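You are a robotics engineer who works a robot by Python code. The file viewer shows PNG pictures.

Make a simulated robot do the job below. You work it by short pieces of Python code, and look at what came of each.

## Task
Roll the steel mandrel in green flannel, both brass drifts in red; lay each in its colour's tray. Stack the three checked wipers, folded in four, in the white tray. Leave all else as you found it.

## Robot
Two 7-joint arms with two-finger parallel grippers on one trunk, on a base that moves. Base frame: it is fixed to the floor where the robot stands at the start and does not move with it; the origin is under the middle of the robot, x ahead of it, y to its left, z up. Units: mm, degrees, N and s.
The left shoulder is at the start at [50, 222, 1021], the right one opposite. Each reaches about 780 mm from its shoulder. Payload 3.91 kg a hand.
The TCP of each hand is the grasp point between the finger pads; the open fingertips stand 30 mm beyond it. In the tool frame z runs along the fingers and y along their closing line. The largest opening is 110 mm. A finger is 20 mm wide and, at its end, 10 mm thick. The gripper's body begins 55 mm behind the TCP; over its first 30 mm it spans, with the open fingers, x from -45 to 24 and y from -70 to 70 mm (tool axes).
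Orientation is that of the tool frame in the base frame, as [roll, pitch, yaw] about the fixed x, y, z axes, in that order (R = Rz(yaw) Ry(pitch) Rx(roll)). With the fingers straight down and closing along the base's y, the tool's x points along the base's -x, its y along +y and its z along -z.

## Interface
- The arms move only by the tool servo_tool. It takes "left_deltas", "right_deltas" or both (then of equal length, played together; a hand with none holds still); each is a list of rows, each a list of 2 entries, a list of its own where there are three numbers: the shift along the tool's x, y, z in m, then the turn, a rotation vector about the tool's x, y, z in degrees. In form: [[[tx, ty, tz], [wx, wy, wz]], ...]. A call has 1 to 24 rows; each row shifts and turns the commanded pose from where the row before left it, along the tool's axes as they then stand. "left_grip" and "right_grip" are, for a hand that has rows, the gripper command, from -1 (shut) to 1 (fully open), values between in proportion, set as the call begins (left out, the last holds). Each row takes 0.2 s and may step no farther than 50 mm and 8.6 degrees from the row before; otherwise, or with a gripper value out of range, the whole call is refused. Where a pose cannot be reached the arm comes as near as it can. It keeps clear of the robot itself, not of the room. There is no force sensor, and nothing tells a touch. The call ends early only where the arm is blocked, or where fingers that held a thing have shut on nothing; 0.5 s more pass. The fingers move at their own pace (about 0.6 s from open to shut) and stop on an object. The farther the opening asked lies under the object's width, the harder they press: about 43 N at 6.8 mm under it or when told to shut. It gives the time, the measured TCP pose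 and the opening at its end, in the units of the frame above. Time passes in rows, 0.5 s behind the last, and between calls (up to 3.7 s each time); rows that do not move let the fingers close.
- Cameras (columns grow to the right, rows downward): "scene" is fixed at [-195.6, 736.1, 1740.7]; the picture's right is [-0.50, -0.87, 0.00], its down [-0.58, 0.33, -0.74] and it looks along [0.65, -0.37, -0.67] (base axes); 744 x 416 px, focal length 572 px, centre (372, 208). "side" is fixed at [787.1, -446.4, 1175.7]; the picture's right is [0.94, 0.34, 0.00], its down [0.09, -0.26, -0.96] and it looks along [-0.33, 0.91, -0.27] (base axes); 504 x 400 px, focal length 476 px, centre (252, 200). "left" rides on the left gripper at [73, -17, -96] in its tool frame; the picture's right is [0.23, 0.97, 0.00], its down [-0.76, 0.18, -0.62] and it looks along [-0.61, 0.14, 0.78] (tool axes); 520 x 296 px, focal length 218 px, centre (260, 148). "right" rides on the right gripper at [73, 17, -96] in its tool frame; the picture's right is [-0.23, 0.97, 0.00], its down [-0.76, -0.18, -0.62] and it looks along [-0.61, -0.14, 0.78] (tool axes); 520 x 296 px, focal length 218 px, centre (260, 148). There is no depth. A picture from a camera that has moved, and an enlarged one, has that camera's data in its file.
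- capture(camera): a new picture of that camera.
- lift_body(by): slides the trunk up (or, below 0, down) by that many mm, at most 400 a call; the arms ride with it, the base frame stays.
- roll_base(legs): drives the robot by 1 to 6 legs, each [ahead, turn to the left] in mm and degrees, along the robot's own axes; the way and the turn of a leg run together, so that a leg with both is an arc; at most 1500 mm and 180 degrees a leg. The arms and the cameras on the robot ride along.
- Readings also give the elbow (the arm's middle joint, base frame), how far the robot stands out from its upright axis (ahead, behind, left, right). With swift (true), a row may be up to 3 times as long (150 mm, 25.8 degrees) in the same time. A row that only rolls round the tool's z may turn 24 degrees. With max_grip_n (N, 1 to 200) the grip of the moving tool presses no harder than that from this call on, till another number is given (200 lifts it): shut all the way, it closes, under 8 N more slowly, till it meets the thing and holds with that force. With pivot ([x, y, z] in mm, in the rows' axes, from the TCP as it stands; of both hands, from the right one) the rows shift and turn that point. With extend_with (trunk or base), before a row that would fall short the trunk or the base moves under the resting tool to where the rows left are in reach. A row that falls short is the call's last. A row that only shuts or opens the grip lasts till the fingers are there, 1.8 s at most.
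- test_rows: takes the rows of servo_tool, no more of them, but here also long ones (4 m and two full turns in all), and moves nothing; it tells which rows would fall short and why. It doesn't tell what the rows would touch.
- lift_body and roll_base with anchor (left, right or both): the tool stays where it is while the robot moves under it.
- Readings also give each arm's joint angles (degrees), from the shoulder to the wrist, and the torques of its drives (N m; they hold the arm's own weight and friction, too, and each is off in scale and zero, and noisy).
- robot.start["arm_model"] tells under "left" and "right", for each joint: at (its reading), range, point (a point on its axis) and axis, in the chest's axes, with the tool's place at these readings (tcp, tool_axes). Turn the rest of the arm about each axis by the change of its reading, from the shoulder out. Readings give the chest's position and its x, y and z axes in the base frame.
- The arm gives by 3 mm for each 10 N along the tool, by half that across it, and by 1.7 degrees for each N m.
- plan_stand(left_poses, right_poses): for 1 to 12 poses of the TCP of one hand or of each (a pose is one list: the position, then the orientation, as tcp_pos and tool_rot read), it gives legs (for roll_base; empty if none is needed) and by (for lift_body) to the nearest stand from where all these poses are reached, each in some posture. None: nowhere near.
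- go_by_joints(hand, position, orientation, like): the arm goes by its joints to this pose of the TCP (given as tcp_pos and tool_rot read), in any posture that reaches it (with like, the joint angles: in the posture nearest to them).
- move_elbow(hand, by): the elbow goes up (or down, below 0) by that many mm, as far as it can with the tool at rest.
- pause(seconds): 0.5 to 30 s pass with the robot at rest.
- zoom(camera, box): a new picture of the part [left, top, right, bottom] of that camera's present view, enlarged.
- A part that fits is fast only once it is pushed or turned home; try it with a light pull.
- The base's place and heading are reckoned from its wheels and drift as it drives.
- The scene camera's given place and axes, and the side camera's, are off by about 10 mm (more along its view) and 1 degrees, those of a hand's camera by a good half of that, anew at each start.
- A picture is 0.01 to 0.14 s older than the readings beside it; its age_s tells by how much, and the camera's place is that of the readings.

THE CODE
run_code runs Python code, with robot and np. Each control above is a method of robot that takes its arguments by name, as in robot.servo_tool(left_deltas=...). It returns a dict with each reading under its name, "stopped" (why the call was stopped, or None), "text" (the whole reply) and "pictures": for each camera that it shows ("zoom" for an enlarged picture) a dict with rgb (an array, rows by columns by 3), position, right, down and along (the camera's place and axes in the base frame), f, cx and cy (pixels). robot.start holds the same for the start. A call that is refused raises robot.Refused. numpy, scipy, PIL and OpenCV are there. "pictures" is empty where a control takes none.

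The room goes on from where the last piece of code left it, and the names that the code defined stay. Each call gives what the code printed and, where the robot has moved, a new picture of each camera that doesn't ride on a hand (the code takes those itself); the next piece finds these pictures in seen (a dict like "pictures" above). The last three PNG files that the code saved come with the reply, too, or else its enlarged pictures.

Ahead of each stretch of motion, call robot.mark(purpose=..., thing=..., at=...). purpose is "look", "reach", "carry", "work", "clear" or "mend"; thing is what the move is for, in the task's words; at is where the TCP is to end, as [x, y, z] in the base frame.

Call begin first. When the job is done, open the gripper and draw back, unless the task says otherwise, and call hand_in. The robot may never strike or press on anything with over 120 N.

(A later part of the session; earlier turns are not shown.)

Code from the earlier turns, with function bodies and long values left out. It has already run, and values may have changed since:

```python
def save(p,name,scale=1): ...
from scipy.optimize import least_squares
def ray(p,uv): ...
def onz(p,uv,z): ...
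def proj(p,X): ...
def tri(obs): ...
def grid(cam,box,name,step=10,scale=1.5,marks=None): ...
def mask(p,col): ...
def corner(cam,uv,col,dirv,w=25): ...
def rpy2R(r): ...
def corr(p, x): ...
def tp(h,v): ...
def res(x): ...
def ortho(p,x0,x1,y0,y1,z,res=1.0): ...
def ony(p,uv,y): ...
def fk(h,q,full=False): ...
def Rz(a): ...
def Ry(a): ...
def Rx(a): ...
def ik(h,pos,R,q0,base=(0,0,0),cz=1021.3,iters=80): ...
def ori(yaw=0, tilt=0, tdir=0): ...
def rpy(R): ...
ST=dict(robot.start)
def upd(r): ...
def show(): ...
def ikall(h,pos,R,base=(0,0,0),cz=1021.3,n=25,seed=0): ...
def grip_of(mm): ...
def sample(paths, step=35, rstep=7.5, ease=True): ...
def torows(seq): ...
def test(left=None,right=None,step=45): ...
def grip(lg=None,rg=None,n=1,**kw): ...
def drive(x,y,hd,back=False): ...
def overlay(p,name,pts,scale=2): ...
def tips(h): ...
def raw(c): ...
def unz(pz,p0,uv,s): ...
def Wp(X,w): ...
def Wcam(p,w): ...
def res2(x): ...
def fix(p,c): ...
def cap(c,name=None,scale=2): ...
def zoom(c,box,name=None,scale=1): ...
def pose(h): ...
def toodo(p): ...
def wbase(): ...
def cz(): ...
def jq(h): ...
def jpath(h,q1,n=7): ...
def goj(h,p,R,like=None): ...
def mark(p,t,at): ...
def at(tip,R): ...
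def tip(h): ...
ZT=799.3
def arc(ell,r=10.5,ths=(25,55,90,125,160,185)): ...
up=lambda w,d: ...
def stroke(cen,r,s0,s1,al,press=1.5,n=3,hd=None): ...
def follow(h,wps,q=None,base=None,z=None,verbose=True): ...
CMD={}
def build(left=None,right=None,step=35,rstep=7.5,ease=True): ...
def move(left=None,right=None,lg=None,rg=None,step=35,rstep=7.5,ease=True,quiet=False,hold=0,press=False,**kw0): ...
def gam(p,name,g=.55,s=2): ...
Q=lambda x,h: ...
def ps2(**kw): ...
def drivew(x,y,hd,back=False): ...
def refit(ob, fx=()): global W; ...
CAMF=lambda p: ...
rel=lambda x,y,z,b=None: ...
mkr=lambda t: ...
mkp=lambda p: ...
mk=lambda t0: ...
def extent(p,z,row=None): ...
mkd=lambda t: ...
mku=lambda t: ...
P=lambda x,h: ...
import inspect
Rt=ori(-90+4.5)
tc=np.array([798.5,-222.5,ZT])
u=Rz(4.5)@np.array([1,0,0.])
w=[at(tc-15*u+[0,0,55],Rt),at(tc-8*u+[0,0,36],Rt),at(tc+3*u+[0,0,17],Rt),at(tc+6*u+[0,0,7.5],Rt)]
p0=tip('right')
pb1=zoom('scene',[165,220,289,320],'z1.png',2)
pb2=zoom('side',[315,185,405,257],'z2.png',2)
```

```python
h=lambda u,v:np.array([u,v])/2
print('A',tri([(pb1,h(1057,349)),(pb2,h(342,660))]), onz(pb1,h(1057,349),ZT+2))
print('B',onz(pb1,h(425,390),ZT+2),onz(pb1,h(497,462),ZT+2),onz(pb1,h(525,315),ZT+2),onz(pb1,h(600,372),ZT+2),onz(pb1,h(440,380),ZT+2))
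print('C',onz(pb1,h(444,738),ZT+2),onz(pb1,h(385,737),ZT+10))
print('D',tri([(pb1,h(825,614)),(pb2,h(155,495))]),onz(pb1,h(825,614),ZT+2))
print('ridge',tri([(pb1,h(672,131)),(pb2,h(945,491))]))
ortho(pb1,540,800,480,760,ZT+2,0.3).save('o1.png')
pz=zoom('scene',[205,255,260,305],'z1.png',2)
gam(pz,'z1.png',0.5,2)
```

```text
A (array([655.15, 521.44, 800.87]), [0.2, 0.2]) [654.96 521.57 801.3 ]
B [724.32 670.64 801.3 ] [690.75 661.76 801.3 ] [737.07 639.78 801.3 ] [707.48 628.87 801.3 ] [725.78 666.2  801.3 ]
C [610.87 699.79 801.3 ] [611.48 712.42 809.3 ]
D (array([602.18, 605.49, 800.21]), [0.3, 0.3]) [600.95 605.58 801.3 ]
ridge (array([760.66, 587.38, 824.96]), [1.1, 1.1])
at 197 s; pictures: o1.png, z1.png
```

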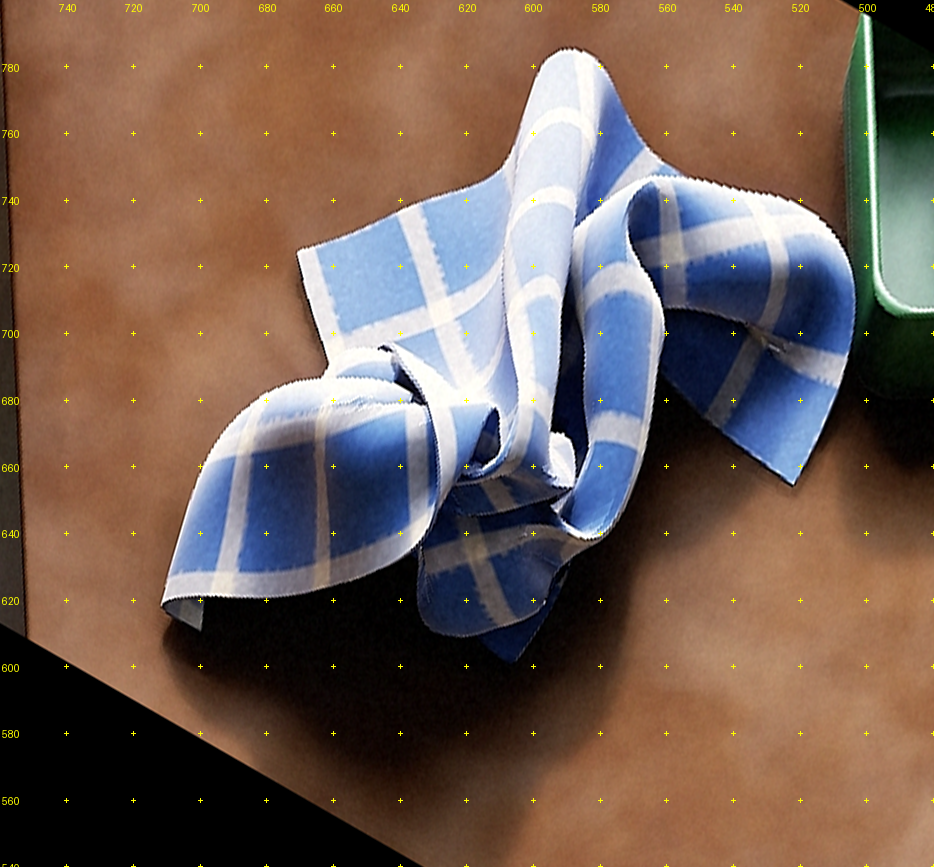

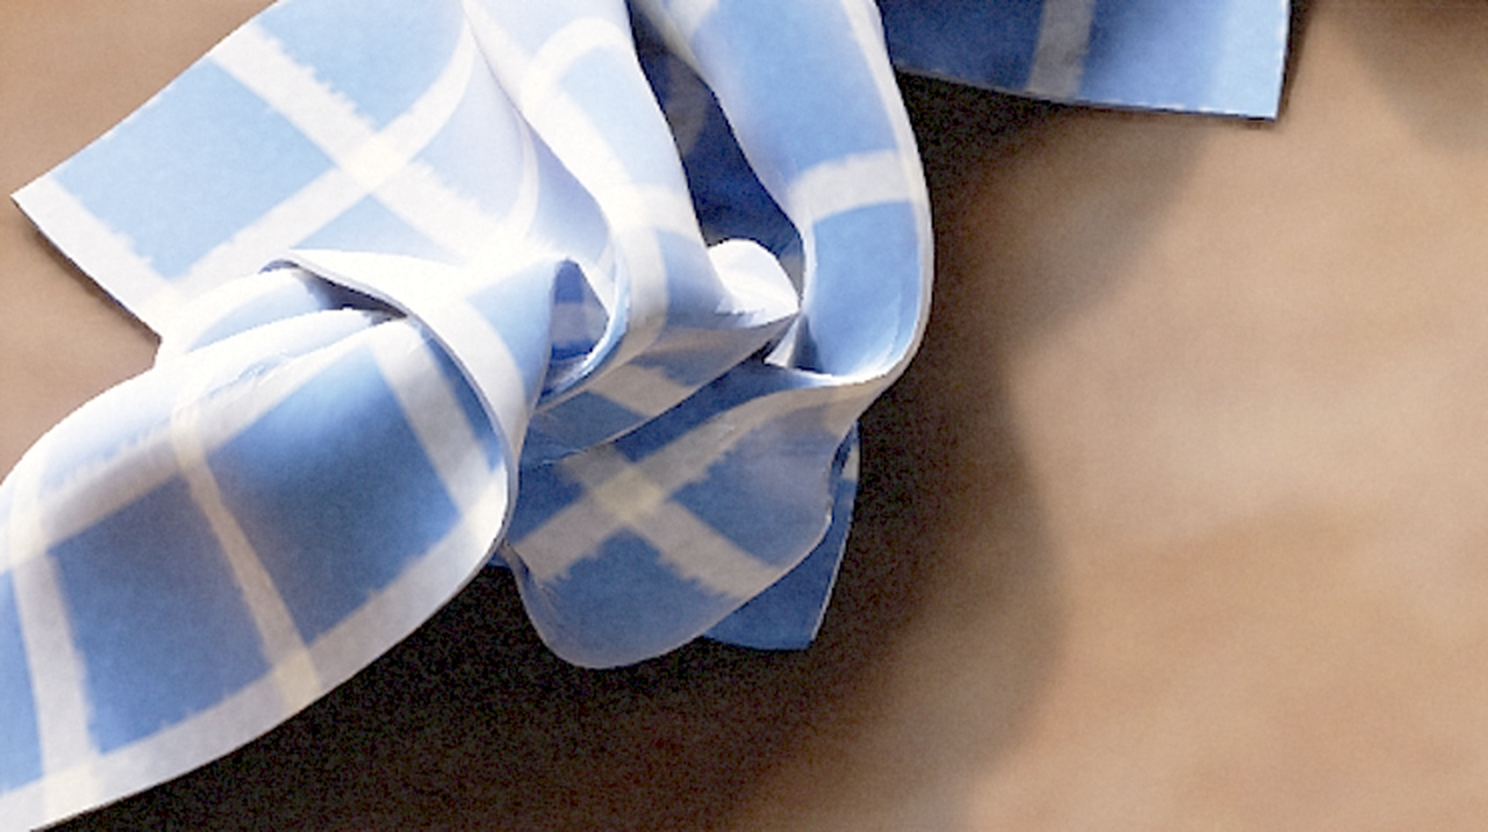

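```python
print(ST['text'] if 'text' in ST else ST.keys())
for hh in ['left','right']:
    m=robot.start['arm_model'][hh]
    print(hh,[j['range'] for j in (m['joints'] if isinstance(m,dict) and 'joints' in m else m)] if True else '')
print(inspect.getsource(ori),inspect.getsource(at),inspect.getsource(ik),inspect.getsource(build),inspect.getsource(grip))
```

```text
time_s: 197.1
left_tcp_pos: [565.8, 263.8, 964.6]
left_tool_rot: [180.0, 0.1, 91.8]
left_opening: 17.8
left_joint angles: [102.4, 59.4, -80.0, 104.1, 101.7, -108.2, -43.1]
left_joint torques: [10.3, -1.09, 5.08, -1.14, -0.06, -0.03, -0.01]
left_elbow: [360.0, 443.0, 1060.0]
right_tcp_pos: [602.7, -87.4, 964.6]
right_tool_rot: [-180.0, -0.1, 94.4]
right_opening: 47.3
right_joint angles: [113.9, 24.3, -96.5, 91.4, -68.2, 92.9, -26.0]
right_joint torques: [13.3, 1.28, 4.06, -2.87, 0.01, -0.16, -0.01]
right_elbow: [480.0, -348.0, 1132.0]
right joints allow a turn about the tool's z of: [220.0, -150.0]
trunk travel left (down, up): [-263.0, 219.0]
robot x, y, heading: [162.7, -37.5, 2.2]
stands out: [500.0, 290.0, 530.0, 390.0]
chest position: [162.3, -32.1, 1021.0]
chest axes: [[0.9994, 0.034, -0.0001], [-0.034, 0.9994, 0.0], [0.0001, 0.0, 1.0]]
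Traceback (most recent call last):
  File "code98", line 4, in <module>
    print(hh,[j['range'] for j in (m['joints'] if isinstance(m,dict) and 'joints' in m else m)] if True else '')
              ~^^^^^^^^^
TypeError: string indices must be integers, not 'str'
at 197 s; pictures: none, as the robot has not moved
```

```python
ps=cap('scene'); gam(ps,'s.png',0.6,2)
p1=zoom('side',[280,125,420,185],'z2.png',2); gam(p1,'z2.png',0.6,2)
```

```text
at 197 s; pictures: s.png, z2.png
```

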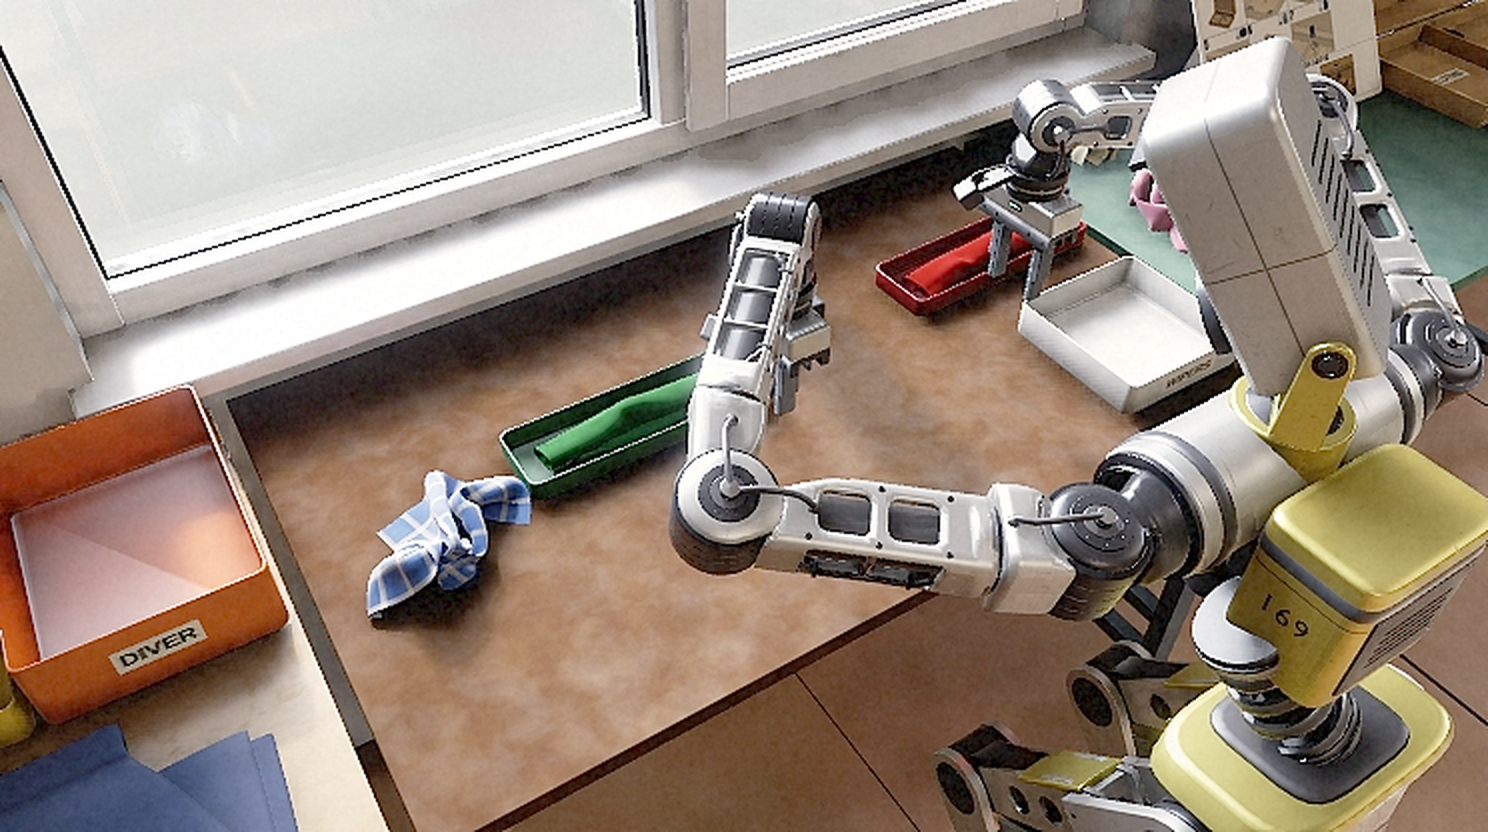

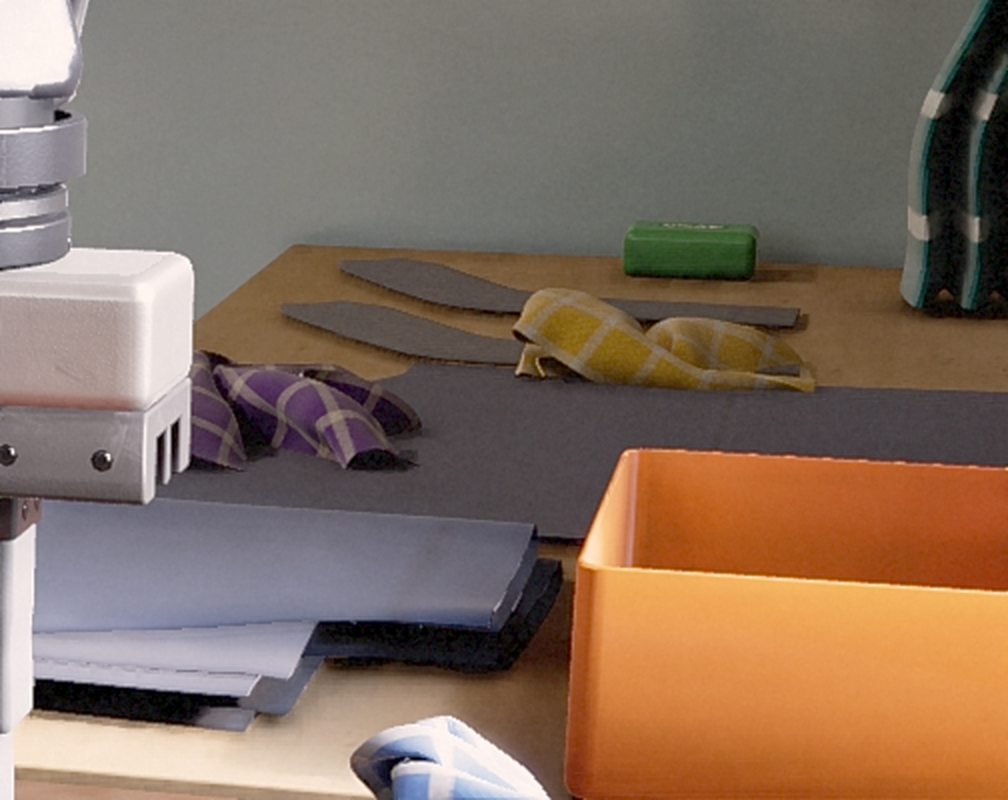

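```python
m=robot.start['arm_model']['left'];print(m.keys() if isinstance(m,dict) else type(m))
for k,v in m.items(): print(k,v if not isinstance(v,dict) else (v.get('range')))
print([l for l in robot.start['text'].split('\n') if 'stands' in l])
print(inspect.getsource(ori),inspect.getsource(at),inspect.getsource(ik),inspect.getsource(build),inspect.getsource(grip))
pl=zoom('left',[0,0,260,200],'l.png',2); gam(pl,'l.png',0.6,2)
pr=zoom('right',[0,0,260,260],'r.png',2); gam(pr,'r.png',0.8,2)
```

```text
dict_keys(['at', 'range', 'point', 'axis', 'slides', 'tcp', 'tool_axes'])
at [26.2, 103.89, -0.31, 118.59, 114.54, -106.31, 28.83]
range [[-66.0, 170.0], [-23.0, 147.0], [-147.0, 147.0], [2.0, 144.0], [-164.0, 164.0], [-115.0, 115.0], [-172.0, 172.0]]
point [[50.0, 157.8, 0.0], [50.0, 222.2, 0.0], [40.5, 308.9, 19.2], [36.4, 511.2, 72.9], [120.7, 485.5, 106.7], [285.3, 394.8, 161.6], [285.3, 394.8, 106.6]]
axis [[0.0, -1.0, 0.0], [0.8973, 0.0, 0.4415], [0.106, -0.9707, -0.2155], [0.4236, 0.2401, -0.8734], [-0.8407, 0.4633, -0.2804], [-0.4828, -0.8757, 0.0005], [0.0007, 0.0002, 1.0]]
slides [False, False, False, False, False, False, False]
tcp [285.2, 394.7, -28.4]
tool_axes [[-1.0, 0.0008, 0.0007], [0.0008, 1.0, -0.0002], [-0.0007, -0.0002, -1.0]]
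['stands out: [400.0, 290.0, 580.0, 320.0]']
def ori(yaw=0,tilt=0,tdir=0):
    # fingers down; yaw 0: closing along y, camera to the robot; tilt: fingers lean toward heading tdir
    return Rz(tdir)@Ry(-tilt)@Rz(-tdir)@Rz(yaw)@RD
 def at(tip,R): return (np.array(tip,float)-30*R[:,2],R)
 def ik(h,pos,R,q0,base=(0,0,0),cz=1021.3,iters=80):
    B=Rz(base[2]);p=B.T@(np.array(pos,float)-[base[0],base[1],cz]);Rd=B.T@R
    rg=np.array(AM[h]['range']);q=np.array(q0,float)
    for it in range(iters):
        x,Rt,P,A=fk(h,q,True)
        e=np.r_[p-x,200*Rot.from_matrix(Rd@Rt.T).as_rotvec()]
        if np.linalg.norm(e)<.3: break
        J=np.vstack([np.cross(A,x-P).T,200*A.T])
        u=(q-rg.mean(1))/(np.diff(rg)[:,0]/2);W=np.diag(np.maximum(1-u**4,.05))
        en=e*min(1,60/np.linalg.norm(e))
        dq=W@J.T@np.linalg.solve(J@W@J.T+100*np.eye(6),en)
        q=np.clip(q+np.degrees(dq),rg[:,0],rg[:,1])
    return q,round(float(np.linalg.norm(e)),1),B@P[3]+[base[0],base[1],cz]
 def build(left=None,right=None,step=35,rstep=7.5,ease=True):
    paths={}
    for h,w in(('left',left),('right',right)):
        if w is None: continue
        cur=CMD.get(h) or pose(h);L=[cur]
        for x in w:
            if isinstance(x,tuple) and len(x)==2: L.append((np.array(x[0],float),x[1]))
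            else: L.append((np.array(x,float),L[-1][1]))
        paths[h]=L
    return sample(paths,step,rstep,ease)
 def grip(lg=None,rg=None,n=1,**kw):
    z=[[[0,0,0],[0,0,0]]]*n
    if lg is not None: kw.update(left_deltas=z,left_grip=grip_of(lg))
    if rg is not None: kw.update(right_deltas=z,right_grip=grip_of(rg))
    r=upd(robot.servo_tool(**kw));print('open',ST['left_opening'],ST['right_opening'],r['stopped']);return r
at 197 s; pictures: l.png, r.png
```

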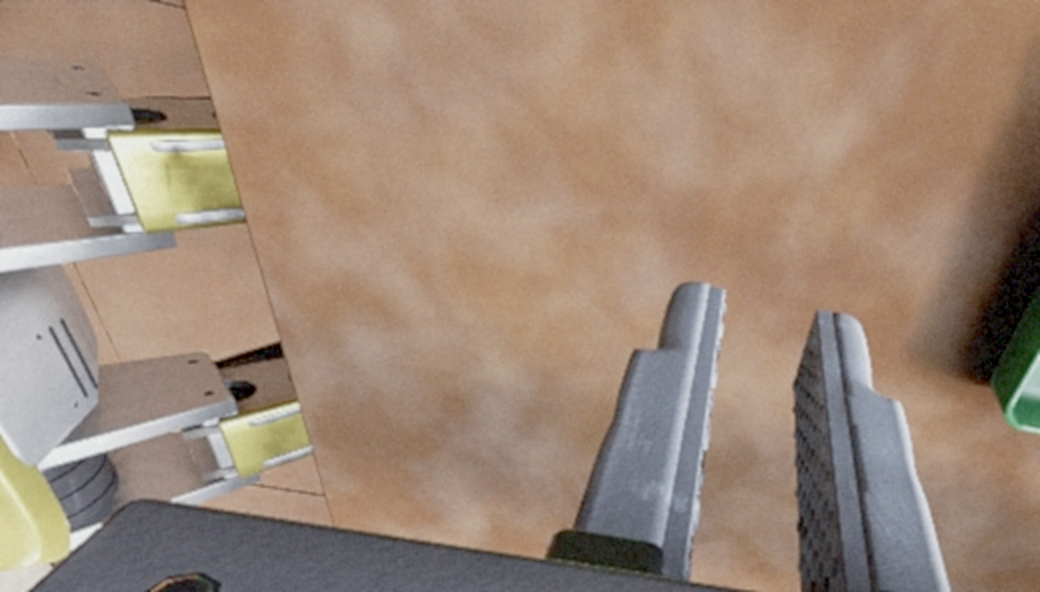

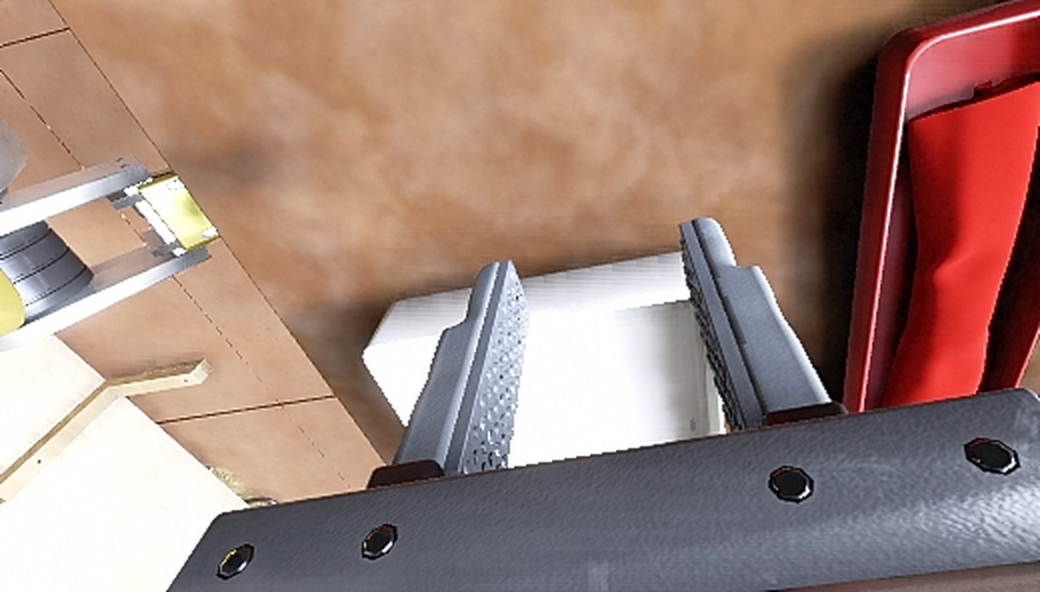

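```python
b=wbase();B=Rz(b[2])
def relb(X): return B.T@(np.array(X)-[b[0],b[1],0])
for z in [300,350,400,450,500,550]:
    print(z,'Lknee hub',relb(onz(ps,h(958,788),z)),'Rknee hub',relb(onz(ps,h(1092,700),z)),'L front',relb(onz(ps,h(937,765),z)))
for z in [650,700,750,800]:
    print(z,'hip',relb(onz(ps,h(1155,765),z)),relb(onz(ps,h(1448,740),z)))
A=np.array([655,521.5,ZT]);Bc=np.array([724.3,670.6,ZT])
for bs in [(150,370,12),(140,390,8),(130,400,5)]:
    print(bs)
    qr,e,el=ik('right',*at(A+[15,0,0],ori(-215)),[100,10,-100,60,-80,85,100],bs,1021);print(qr.round(0),e,el)
    ql,e,el=ik('left',*at(Bc+[-6,-15,0],ori(-69)),[100,20,-80,60,90,-90,-20],bs,1021);print(ql.round(0),e,el)
```

```text
300 Lknee hub [202.52 110.48 300.  ] Rknee hub [ 207.78 -146.26  300.  ] L front [245.17 112.8  300.  ]
350 Lknee hub [184.14 133.8  350.  ] Rknee hub [ 189.23 -114.03  350.  ] L front [225.32 136.05 350.  ]
400 Lknee hub [165.77 157.12 400.  ] Rknee hub [170.67 -81.8  400.  ] L front [205.46 159.29 400.  ]
450 Lknee hub [147.4  180.45 450.  ] Rknee hub [152.12 -49.57 450.  ] L front [185.61 182.53 450.  ]
500 Lknee hub [129.03 203.77 500.  ] Rknee hub [133.56 -17.35 500.  ] L front [165.76 205.78 500.  ]
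550 Lknee hub [110.65 227.09 550.  ] Rknee hub [115.01  14.88 550.  ] L front [145.91 229.02 550.  ]
650 hip [-15.57  80.08 650.  ] [-160.94 -209.47  650.  ]
700 hip [-29.85 112.27 700.  ] [-168.56 -164.02  700.  ]
750 hip [-44.12 144.46 750.  ] [-176.17 -118.56  750.  ]
800 hip [-58.4  176.66 800.  ] [-183.79  -73.11  800.  ]
(150, 370, 12)
[  94.   -6. -100.   45.  -79.   85.   98.] 0.1 [ 521.06  274.76 1039.09]
[ 89.  12. -88.  37.  88. -91. -56.] 0.3 [ 432.78  700.54 1016.99]
(140, 390, 8)
[  94.  -11. -100.   38.  -79.   86.   92.] 0.0 [ 495.13  292.27 1035.18]
[ 89.  17. -87.  42.  88. -91. -51.] 0.2 [ 437.38  723.18 1016.4 ]
(130, 400, 5)
[  92.  -18. -100.   26.  -80.   87.   84.] 0.1 [ 464.81  318.43 1028.64]
[ 89.  19. -87.  44.  88. -91. -50.] 0.0 [ 439.6   730.93 1016.19]
at 197 s; pictures: none, as the robot has not moved
```

```python
def simlegs(legs,b=None):
    x,y,hd=wbase() if b is None else b;out=[]
    for d,t in legs:
        c=d*np.sinc(np.radians(t)/2/np.pi);a=np.radians(hd+t/2);x+=c*np.cos(a);y+=c*np.sin(a);hd+=t;out.append((x,y,hd))
    return np.array(out)
def drive(legs):
    r=upd(robot.roll_base(legs=[[float(a),float(b)] for a,b in legs]));CMD.clear();print(r['stopped'],np.array(wbase()));return r
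goal=np.array([135,385,7.])
mk=lambda v:[[-60,45],[0,v[0]],[v[1],0],[0,v[2]],[140,0]]
s=least_squares(lambda v:simlegs(mk(v))[-1]-goal,[60,400,-100]);legs=mk(s.x);print(np.array(legs),simlegs(legs))
mark('reach','blue checked wiper',A+[0,0,30])
drive(legs)
ps=cap('scene','s.png');pl=cap('left','l.png');pr=cap('right','r.png')
show()
```

```text
[[-60.   45. ]
 [  0.   57.6]
 [442.9   0. ]
 [  0.  -97.6]
 [140.    0. ]] [[107.67 -60.67  47.  ]
 [107.67 -60.67 104.6 ]
 [ -3.96 367.94 104.6 ]
 [ -3.96 367.94   7.  ]
 [135.   385.     7.  ]]
None [122.42 380.04   7.55]
left [497.2 718.1 964.8] [180.    0.1  97.3] open 17.8 q [ 102.2   59.5  -79.8  104.1  101.6 -108.2  -43.1] el [275.0, 877.0, 1061.0]
right [568.3 372.1 964.6] [-179.8   -0.1  100.2] open 47.3 q [114.5  24.1 -97.6  91.1 -67.4  92.3 -26.7] el [470.0, 101.0, 1135.0]
base [124.2, 382.7, 7.5] chest [124.2, 384.4, 1021.7] t 209.7 stopped None
at 210 s; pictures: scene, side, s.png, l.png, r.png
```

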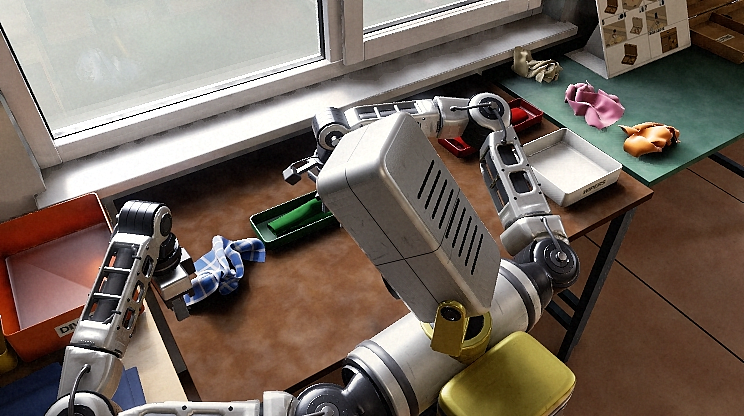

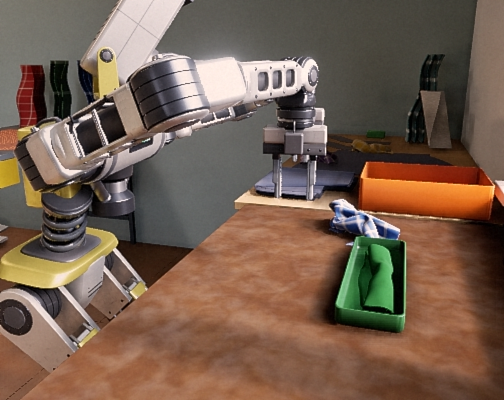

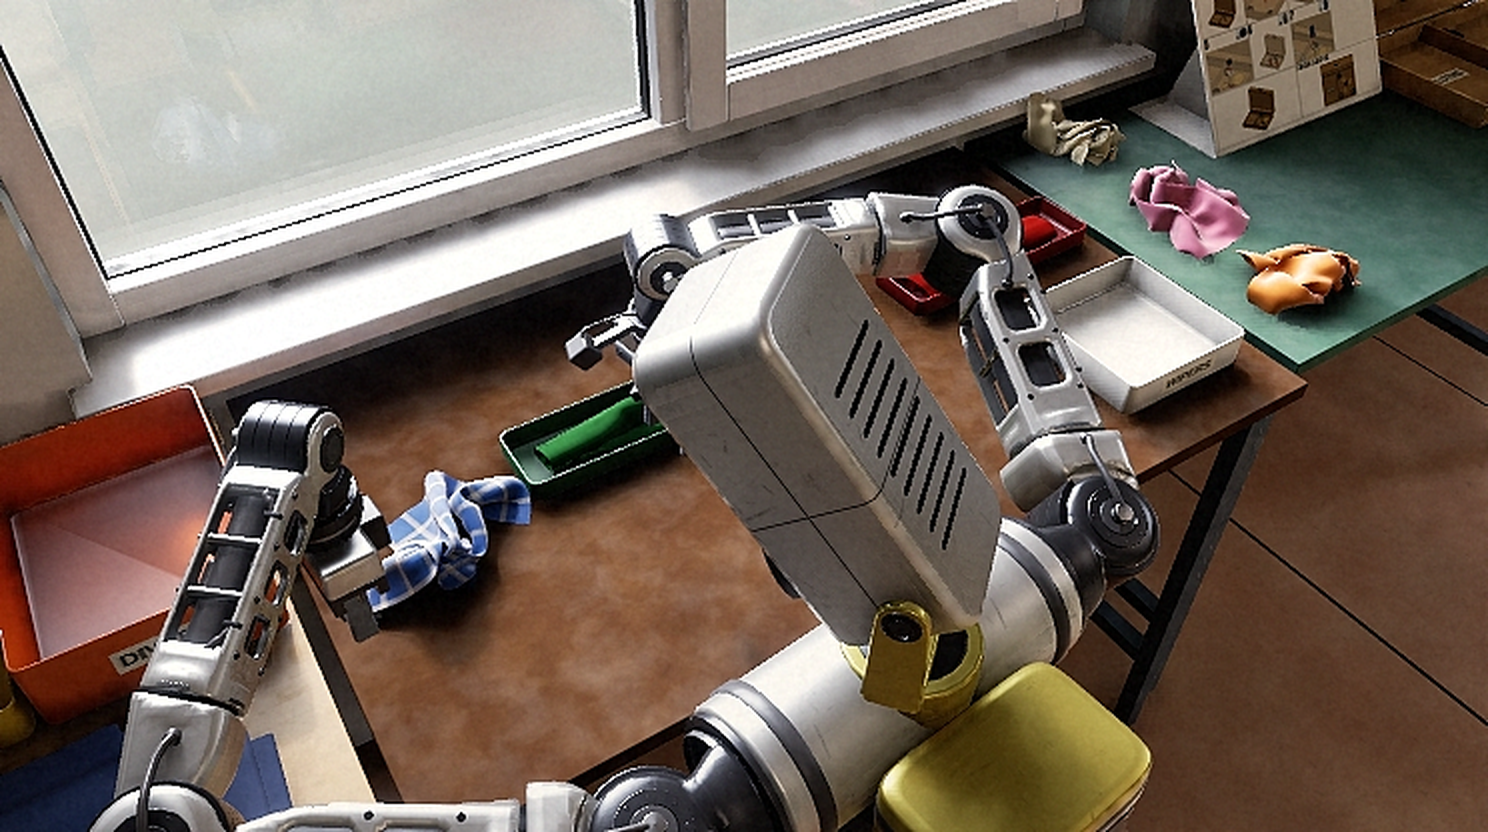

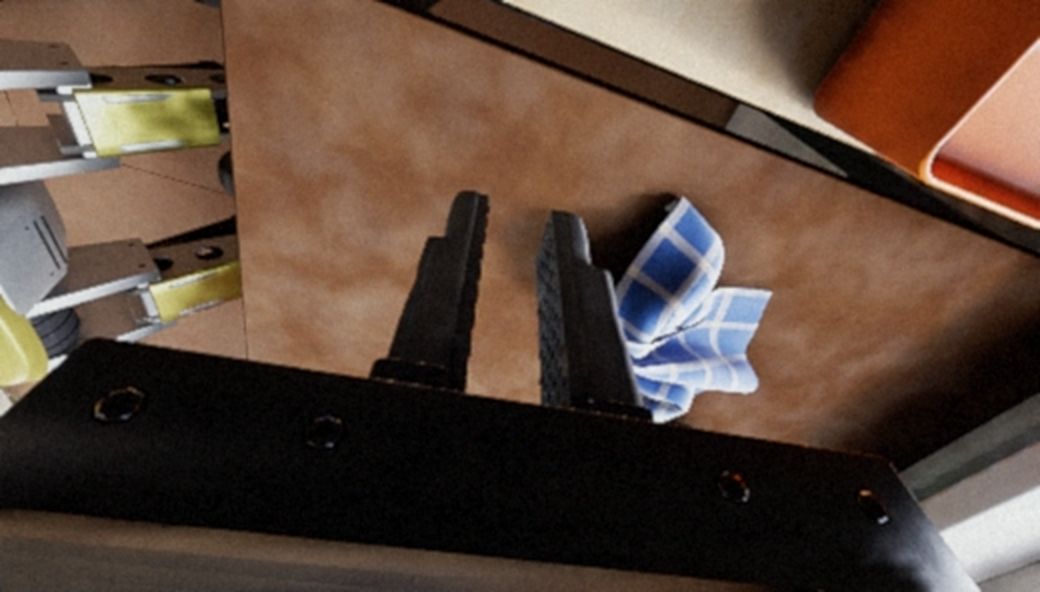

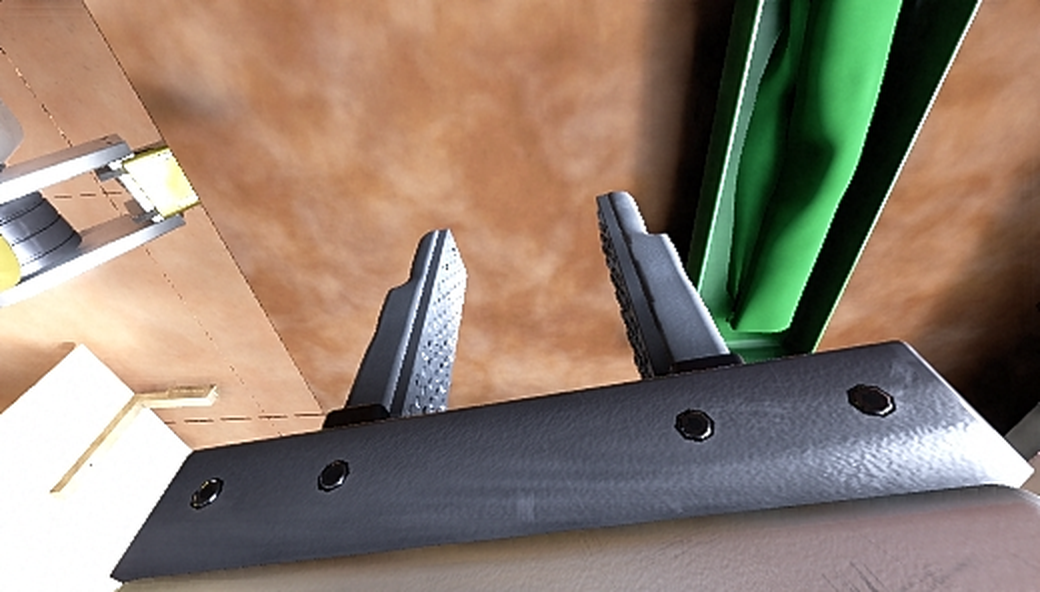

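```python
RA=ori(-215);RB=ori(-69)
wl=[at([610,712,ZT+130],ori(-76)),at([700,690,ZT+95],RB)]
wr=[at([620,450,ZT+120],ori(-150)),at([662,512,ZT+75],RA)]
test(left=wl,right=wr)
follow('left',wl);follow('right',wr)
mark('reach','blue checked wiper',A+[0,0,30])
move(left=wl,right=wr,lg=30,rg=30,rstep=8.3)
pl=cap('left','l.png');pr=cap('right','r.png')
```

```text
every row is in reach
   [610. 712. 959.] [ 100.   40.  -82.   73.   93. -106.  -50.] 0.0 [ 353.  814. 1067.]
   [700. 690. 924.] [  97.   18.  -83.   35.   87. -101.  -60.] 0.1 [ 417.  717. 1061.]
   [620. 450. 949.] [ 113.    4. -105.   63.  -64.   89.   34.] 0.0 [ 476.  200. 1133.]
   [662. 512. 904.] [ 103.  -18. -111.   25.  -62.   91.   83.] 0.1 [ 457.  310. 1078.]
left tip [699.79 690.37 894.5 ] err [-0.34  0.43  0.2 ] rot err 0.3 open 29.9 q [  98.   18.  -86.   36.   89. -100.  -59.] el [418.0, 723.0, 1063.0]
right tip [662.17 512.03 874.2 ] err [ 0.21  0.   -0.1 ] rot err 0.1 open 30.4 q [ 104.  -18. -114.   25.  -59.   91.   83.] el [458.0, 315.0, 1079.0]
at 214 s; pictures: scene, side, l.png, r.png
```

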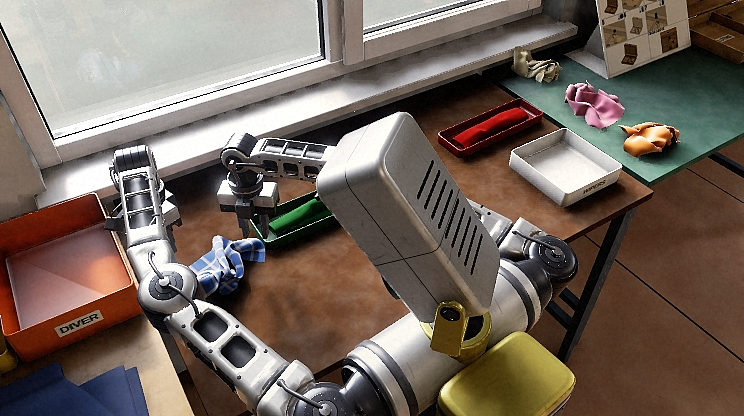

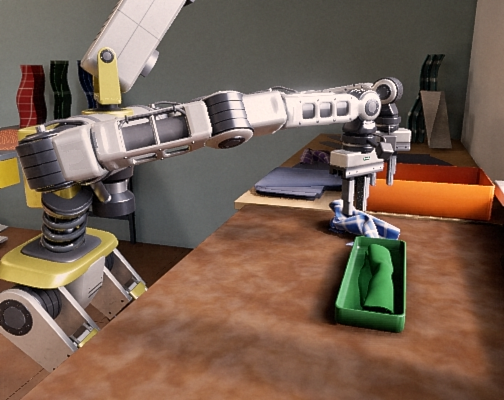

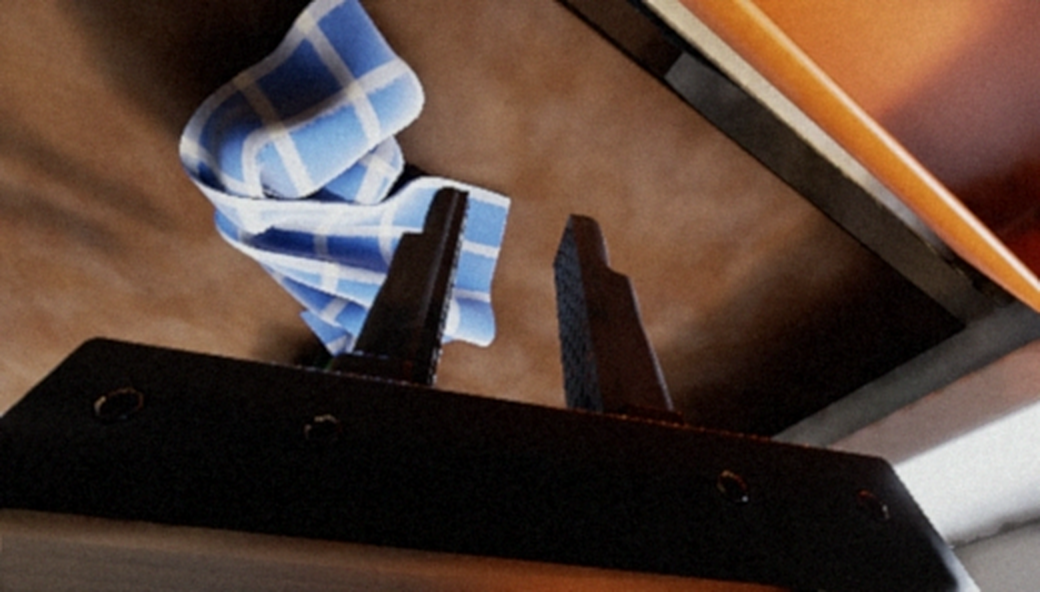

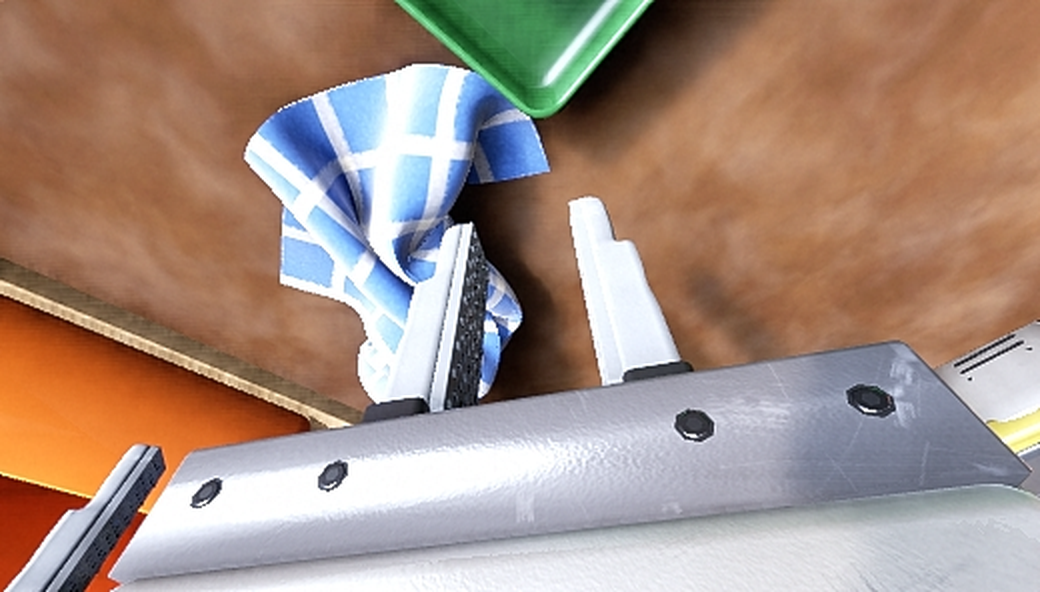

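```python
A3=np.array([655.1,521.5,800.9]);B3=np.array([724.3,670.6,801.3])
print(onz(pr,h(550,172),801),onz(pr,h(280,283),801.3),onz(pl,h(511,198),801.3), tri([(pr,h(280,283)),(pl,h(511,198))]))
refit([(pr,h(550,172),A3),(pr,h(280,283),B3),(pl,h(511,198),B3)])
pl=cap('left');pr=cap('right')
przz=zoom('right',[200,10,320,110],'z1.png',2)
ortho(przz,620,740,470,590,801,0.15).save('o1.png')
plzz=zoom('left',[180,60,300,180],'z2.png',2)
ortho(plzz,660,780,600,720,801,0.15).save('o2.png')
```

```text
[648.39 508.19 801.  ] [716.92 657.07 801.3 ] [716.48 659.66 801.3 ] (array([716.93, 658.89, 799.5 ]), [0.0, 0.0])
shift [5.8, 16.35, -0.38] res [-0.4   0.22 -0.2   0.67 -0.61  1.15 -0.25]
at 214 s; pictures: o1.png, z2.png, o2.png
```

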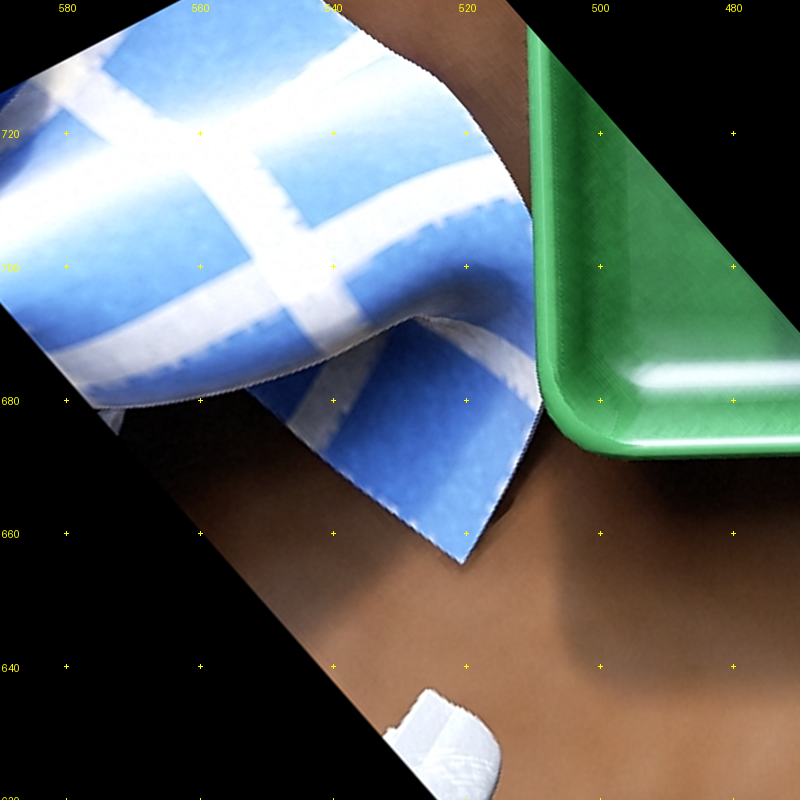

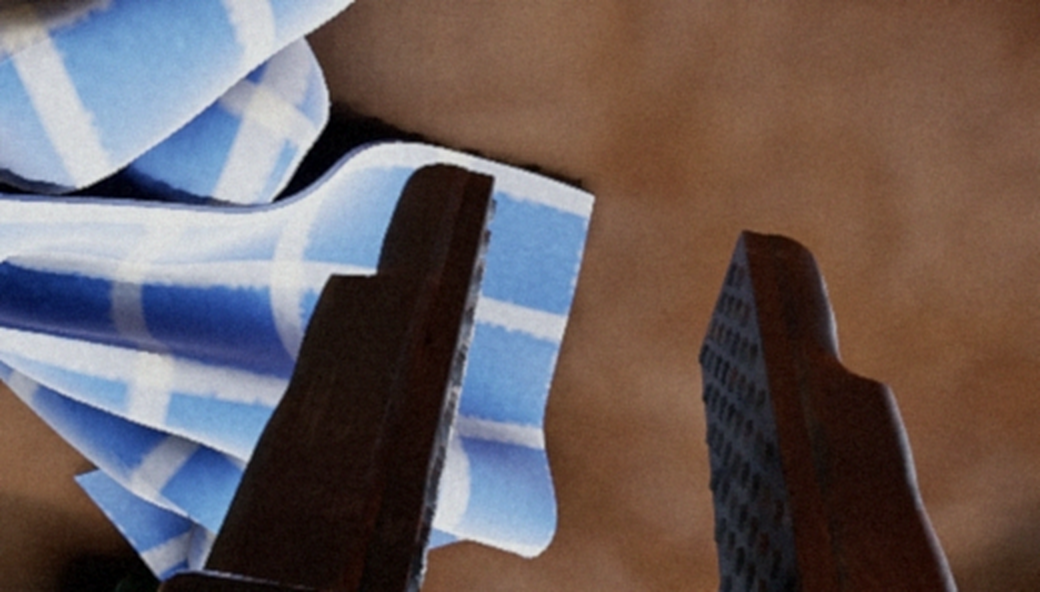

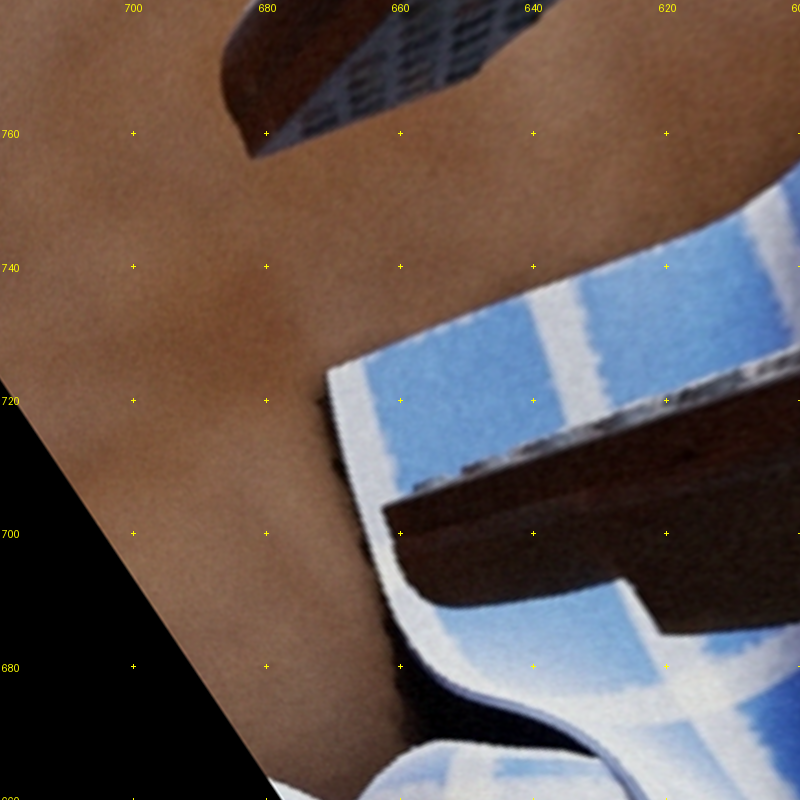

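```python
hv=lambda a:np.array([np.cos(np.radians(a)),np.sin(np.radians(a)),0.])
A=np.array([655.5,520.5,ZT]);cA=A+10.5*hv(-27)+9.5*hv(63);RA=ori(-207,2,63)
move(right=[at(cA+[-3,-3,30],RA),at(cA+[0,0,7],RA),at(cA+[0,0,-0.8],RA)],rg=27,step=20,press=True)
pr=cap('right','r.png');zoom('scene',[225,220,290,275],'z1.png',1.5)
```

```text
right tip [669.19 524.81 800.92] err [-0.03  0.52  2.42] rot err 0.2 open 27.5 q [  98.  -13. -115.   36.  -62.   79.   79.] el [474.0, 291.0, 1055.0]
at 215 s; pictures: scene, side, r.png, z1.png
```

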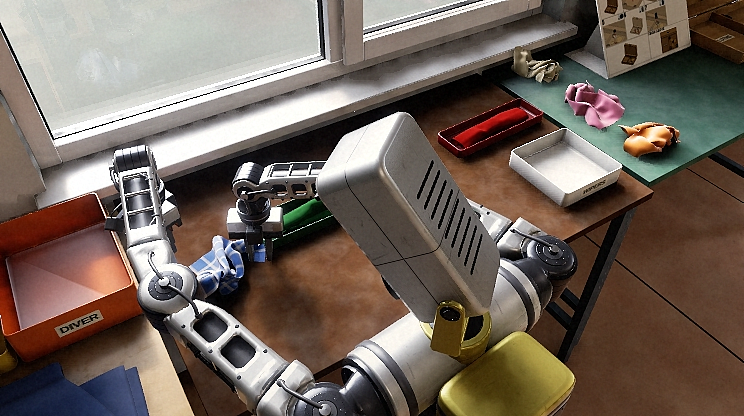

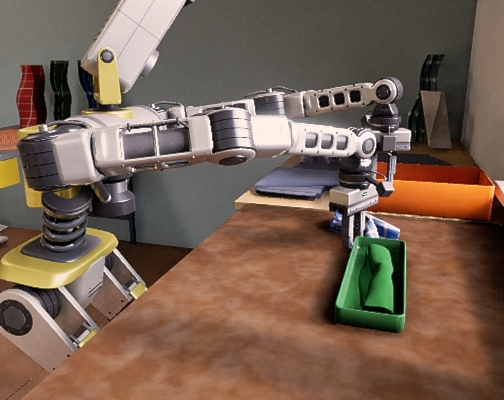

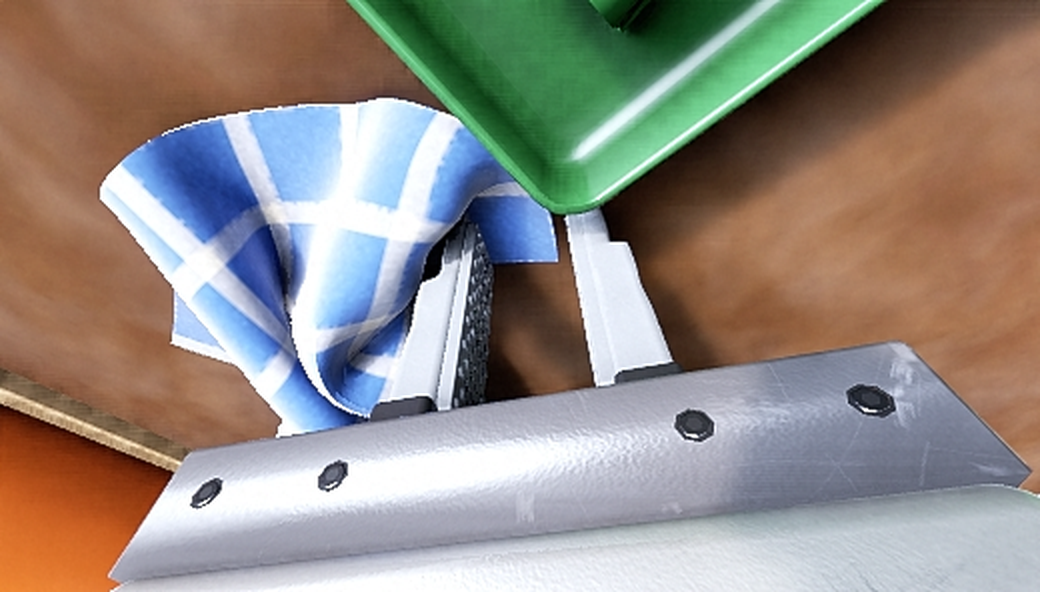

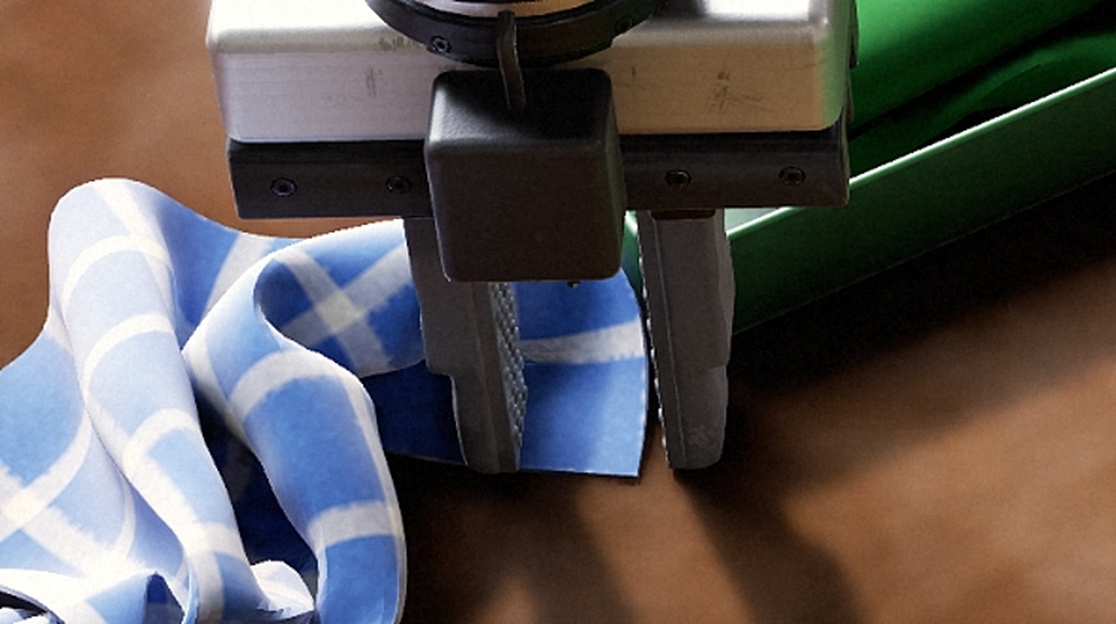

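```python
grip(rg=0,max_grip_n=35)
pr=zoom('right',[200,60,340,150],'r.png',1.5);zoom('scene',[225,220,290,275],'z1.png',1.5)
print(tip('right'),CMD.keys())
```

```text
open 29.9 2.0 None
[669.6  524.68 801.43] dict_keys(['right'])
at 216 s; pictures: scene, side, r.png, z1.png
```

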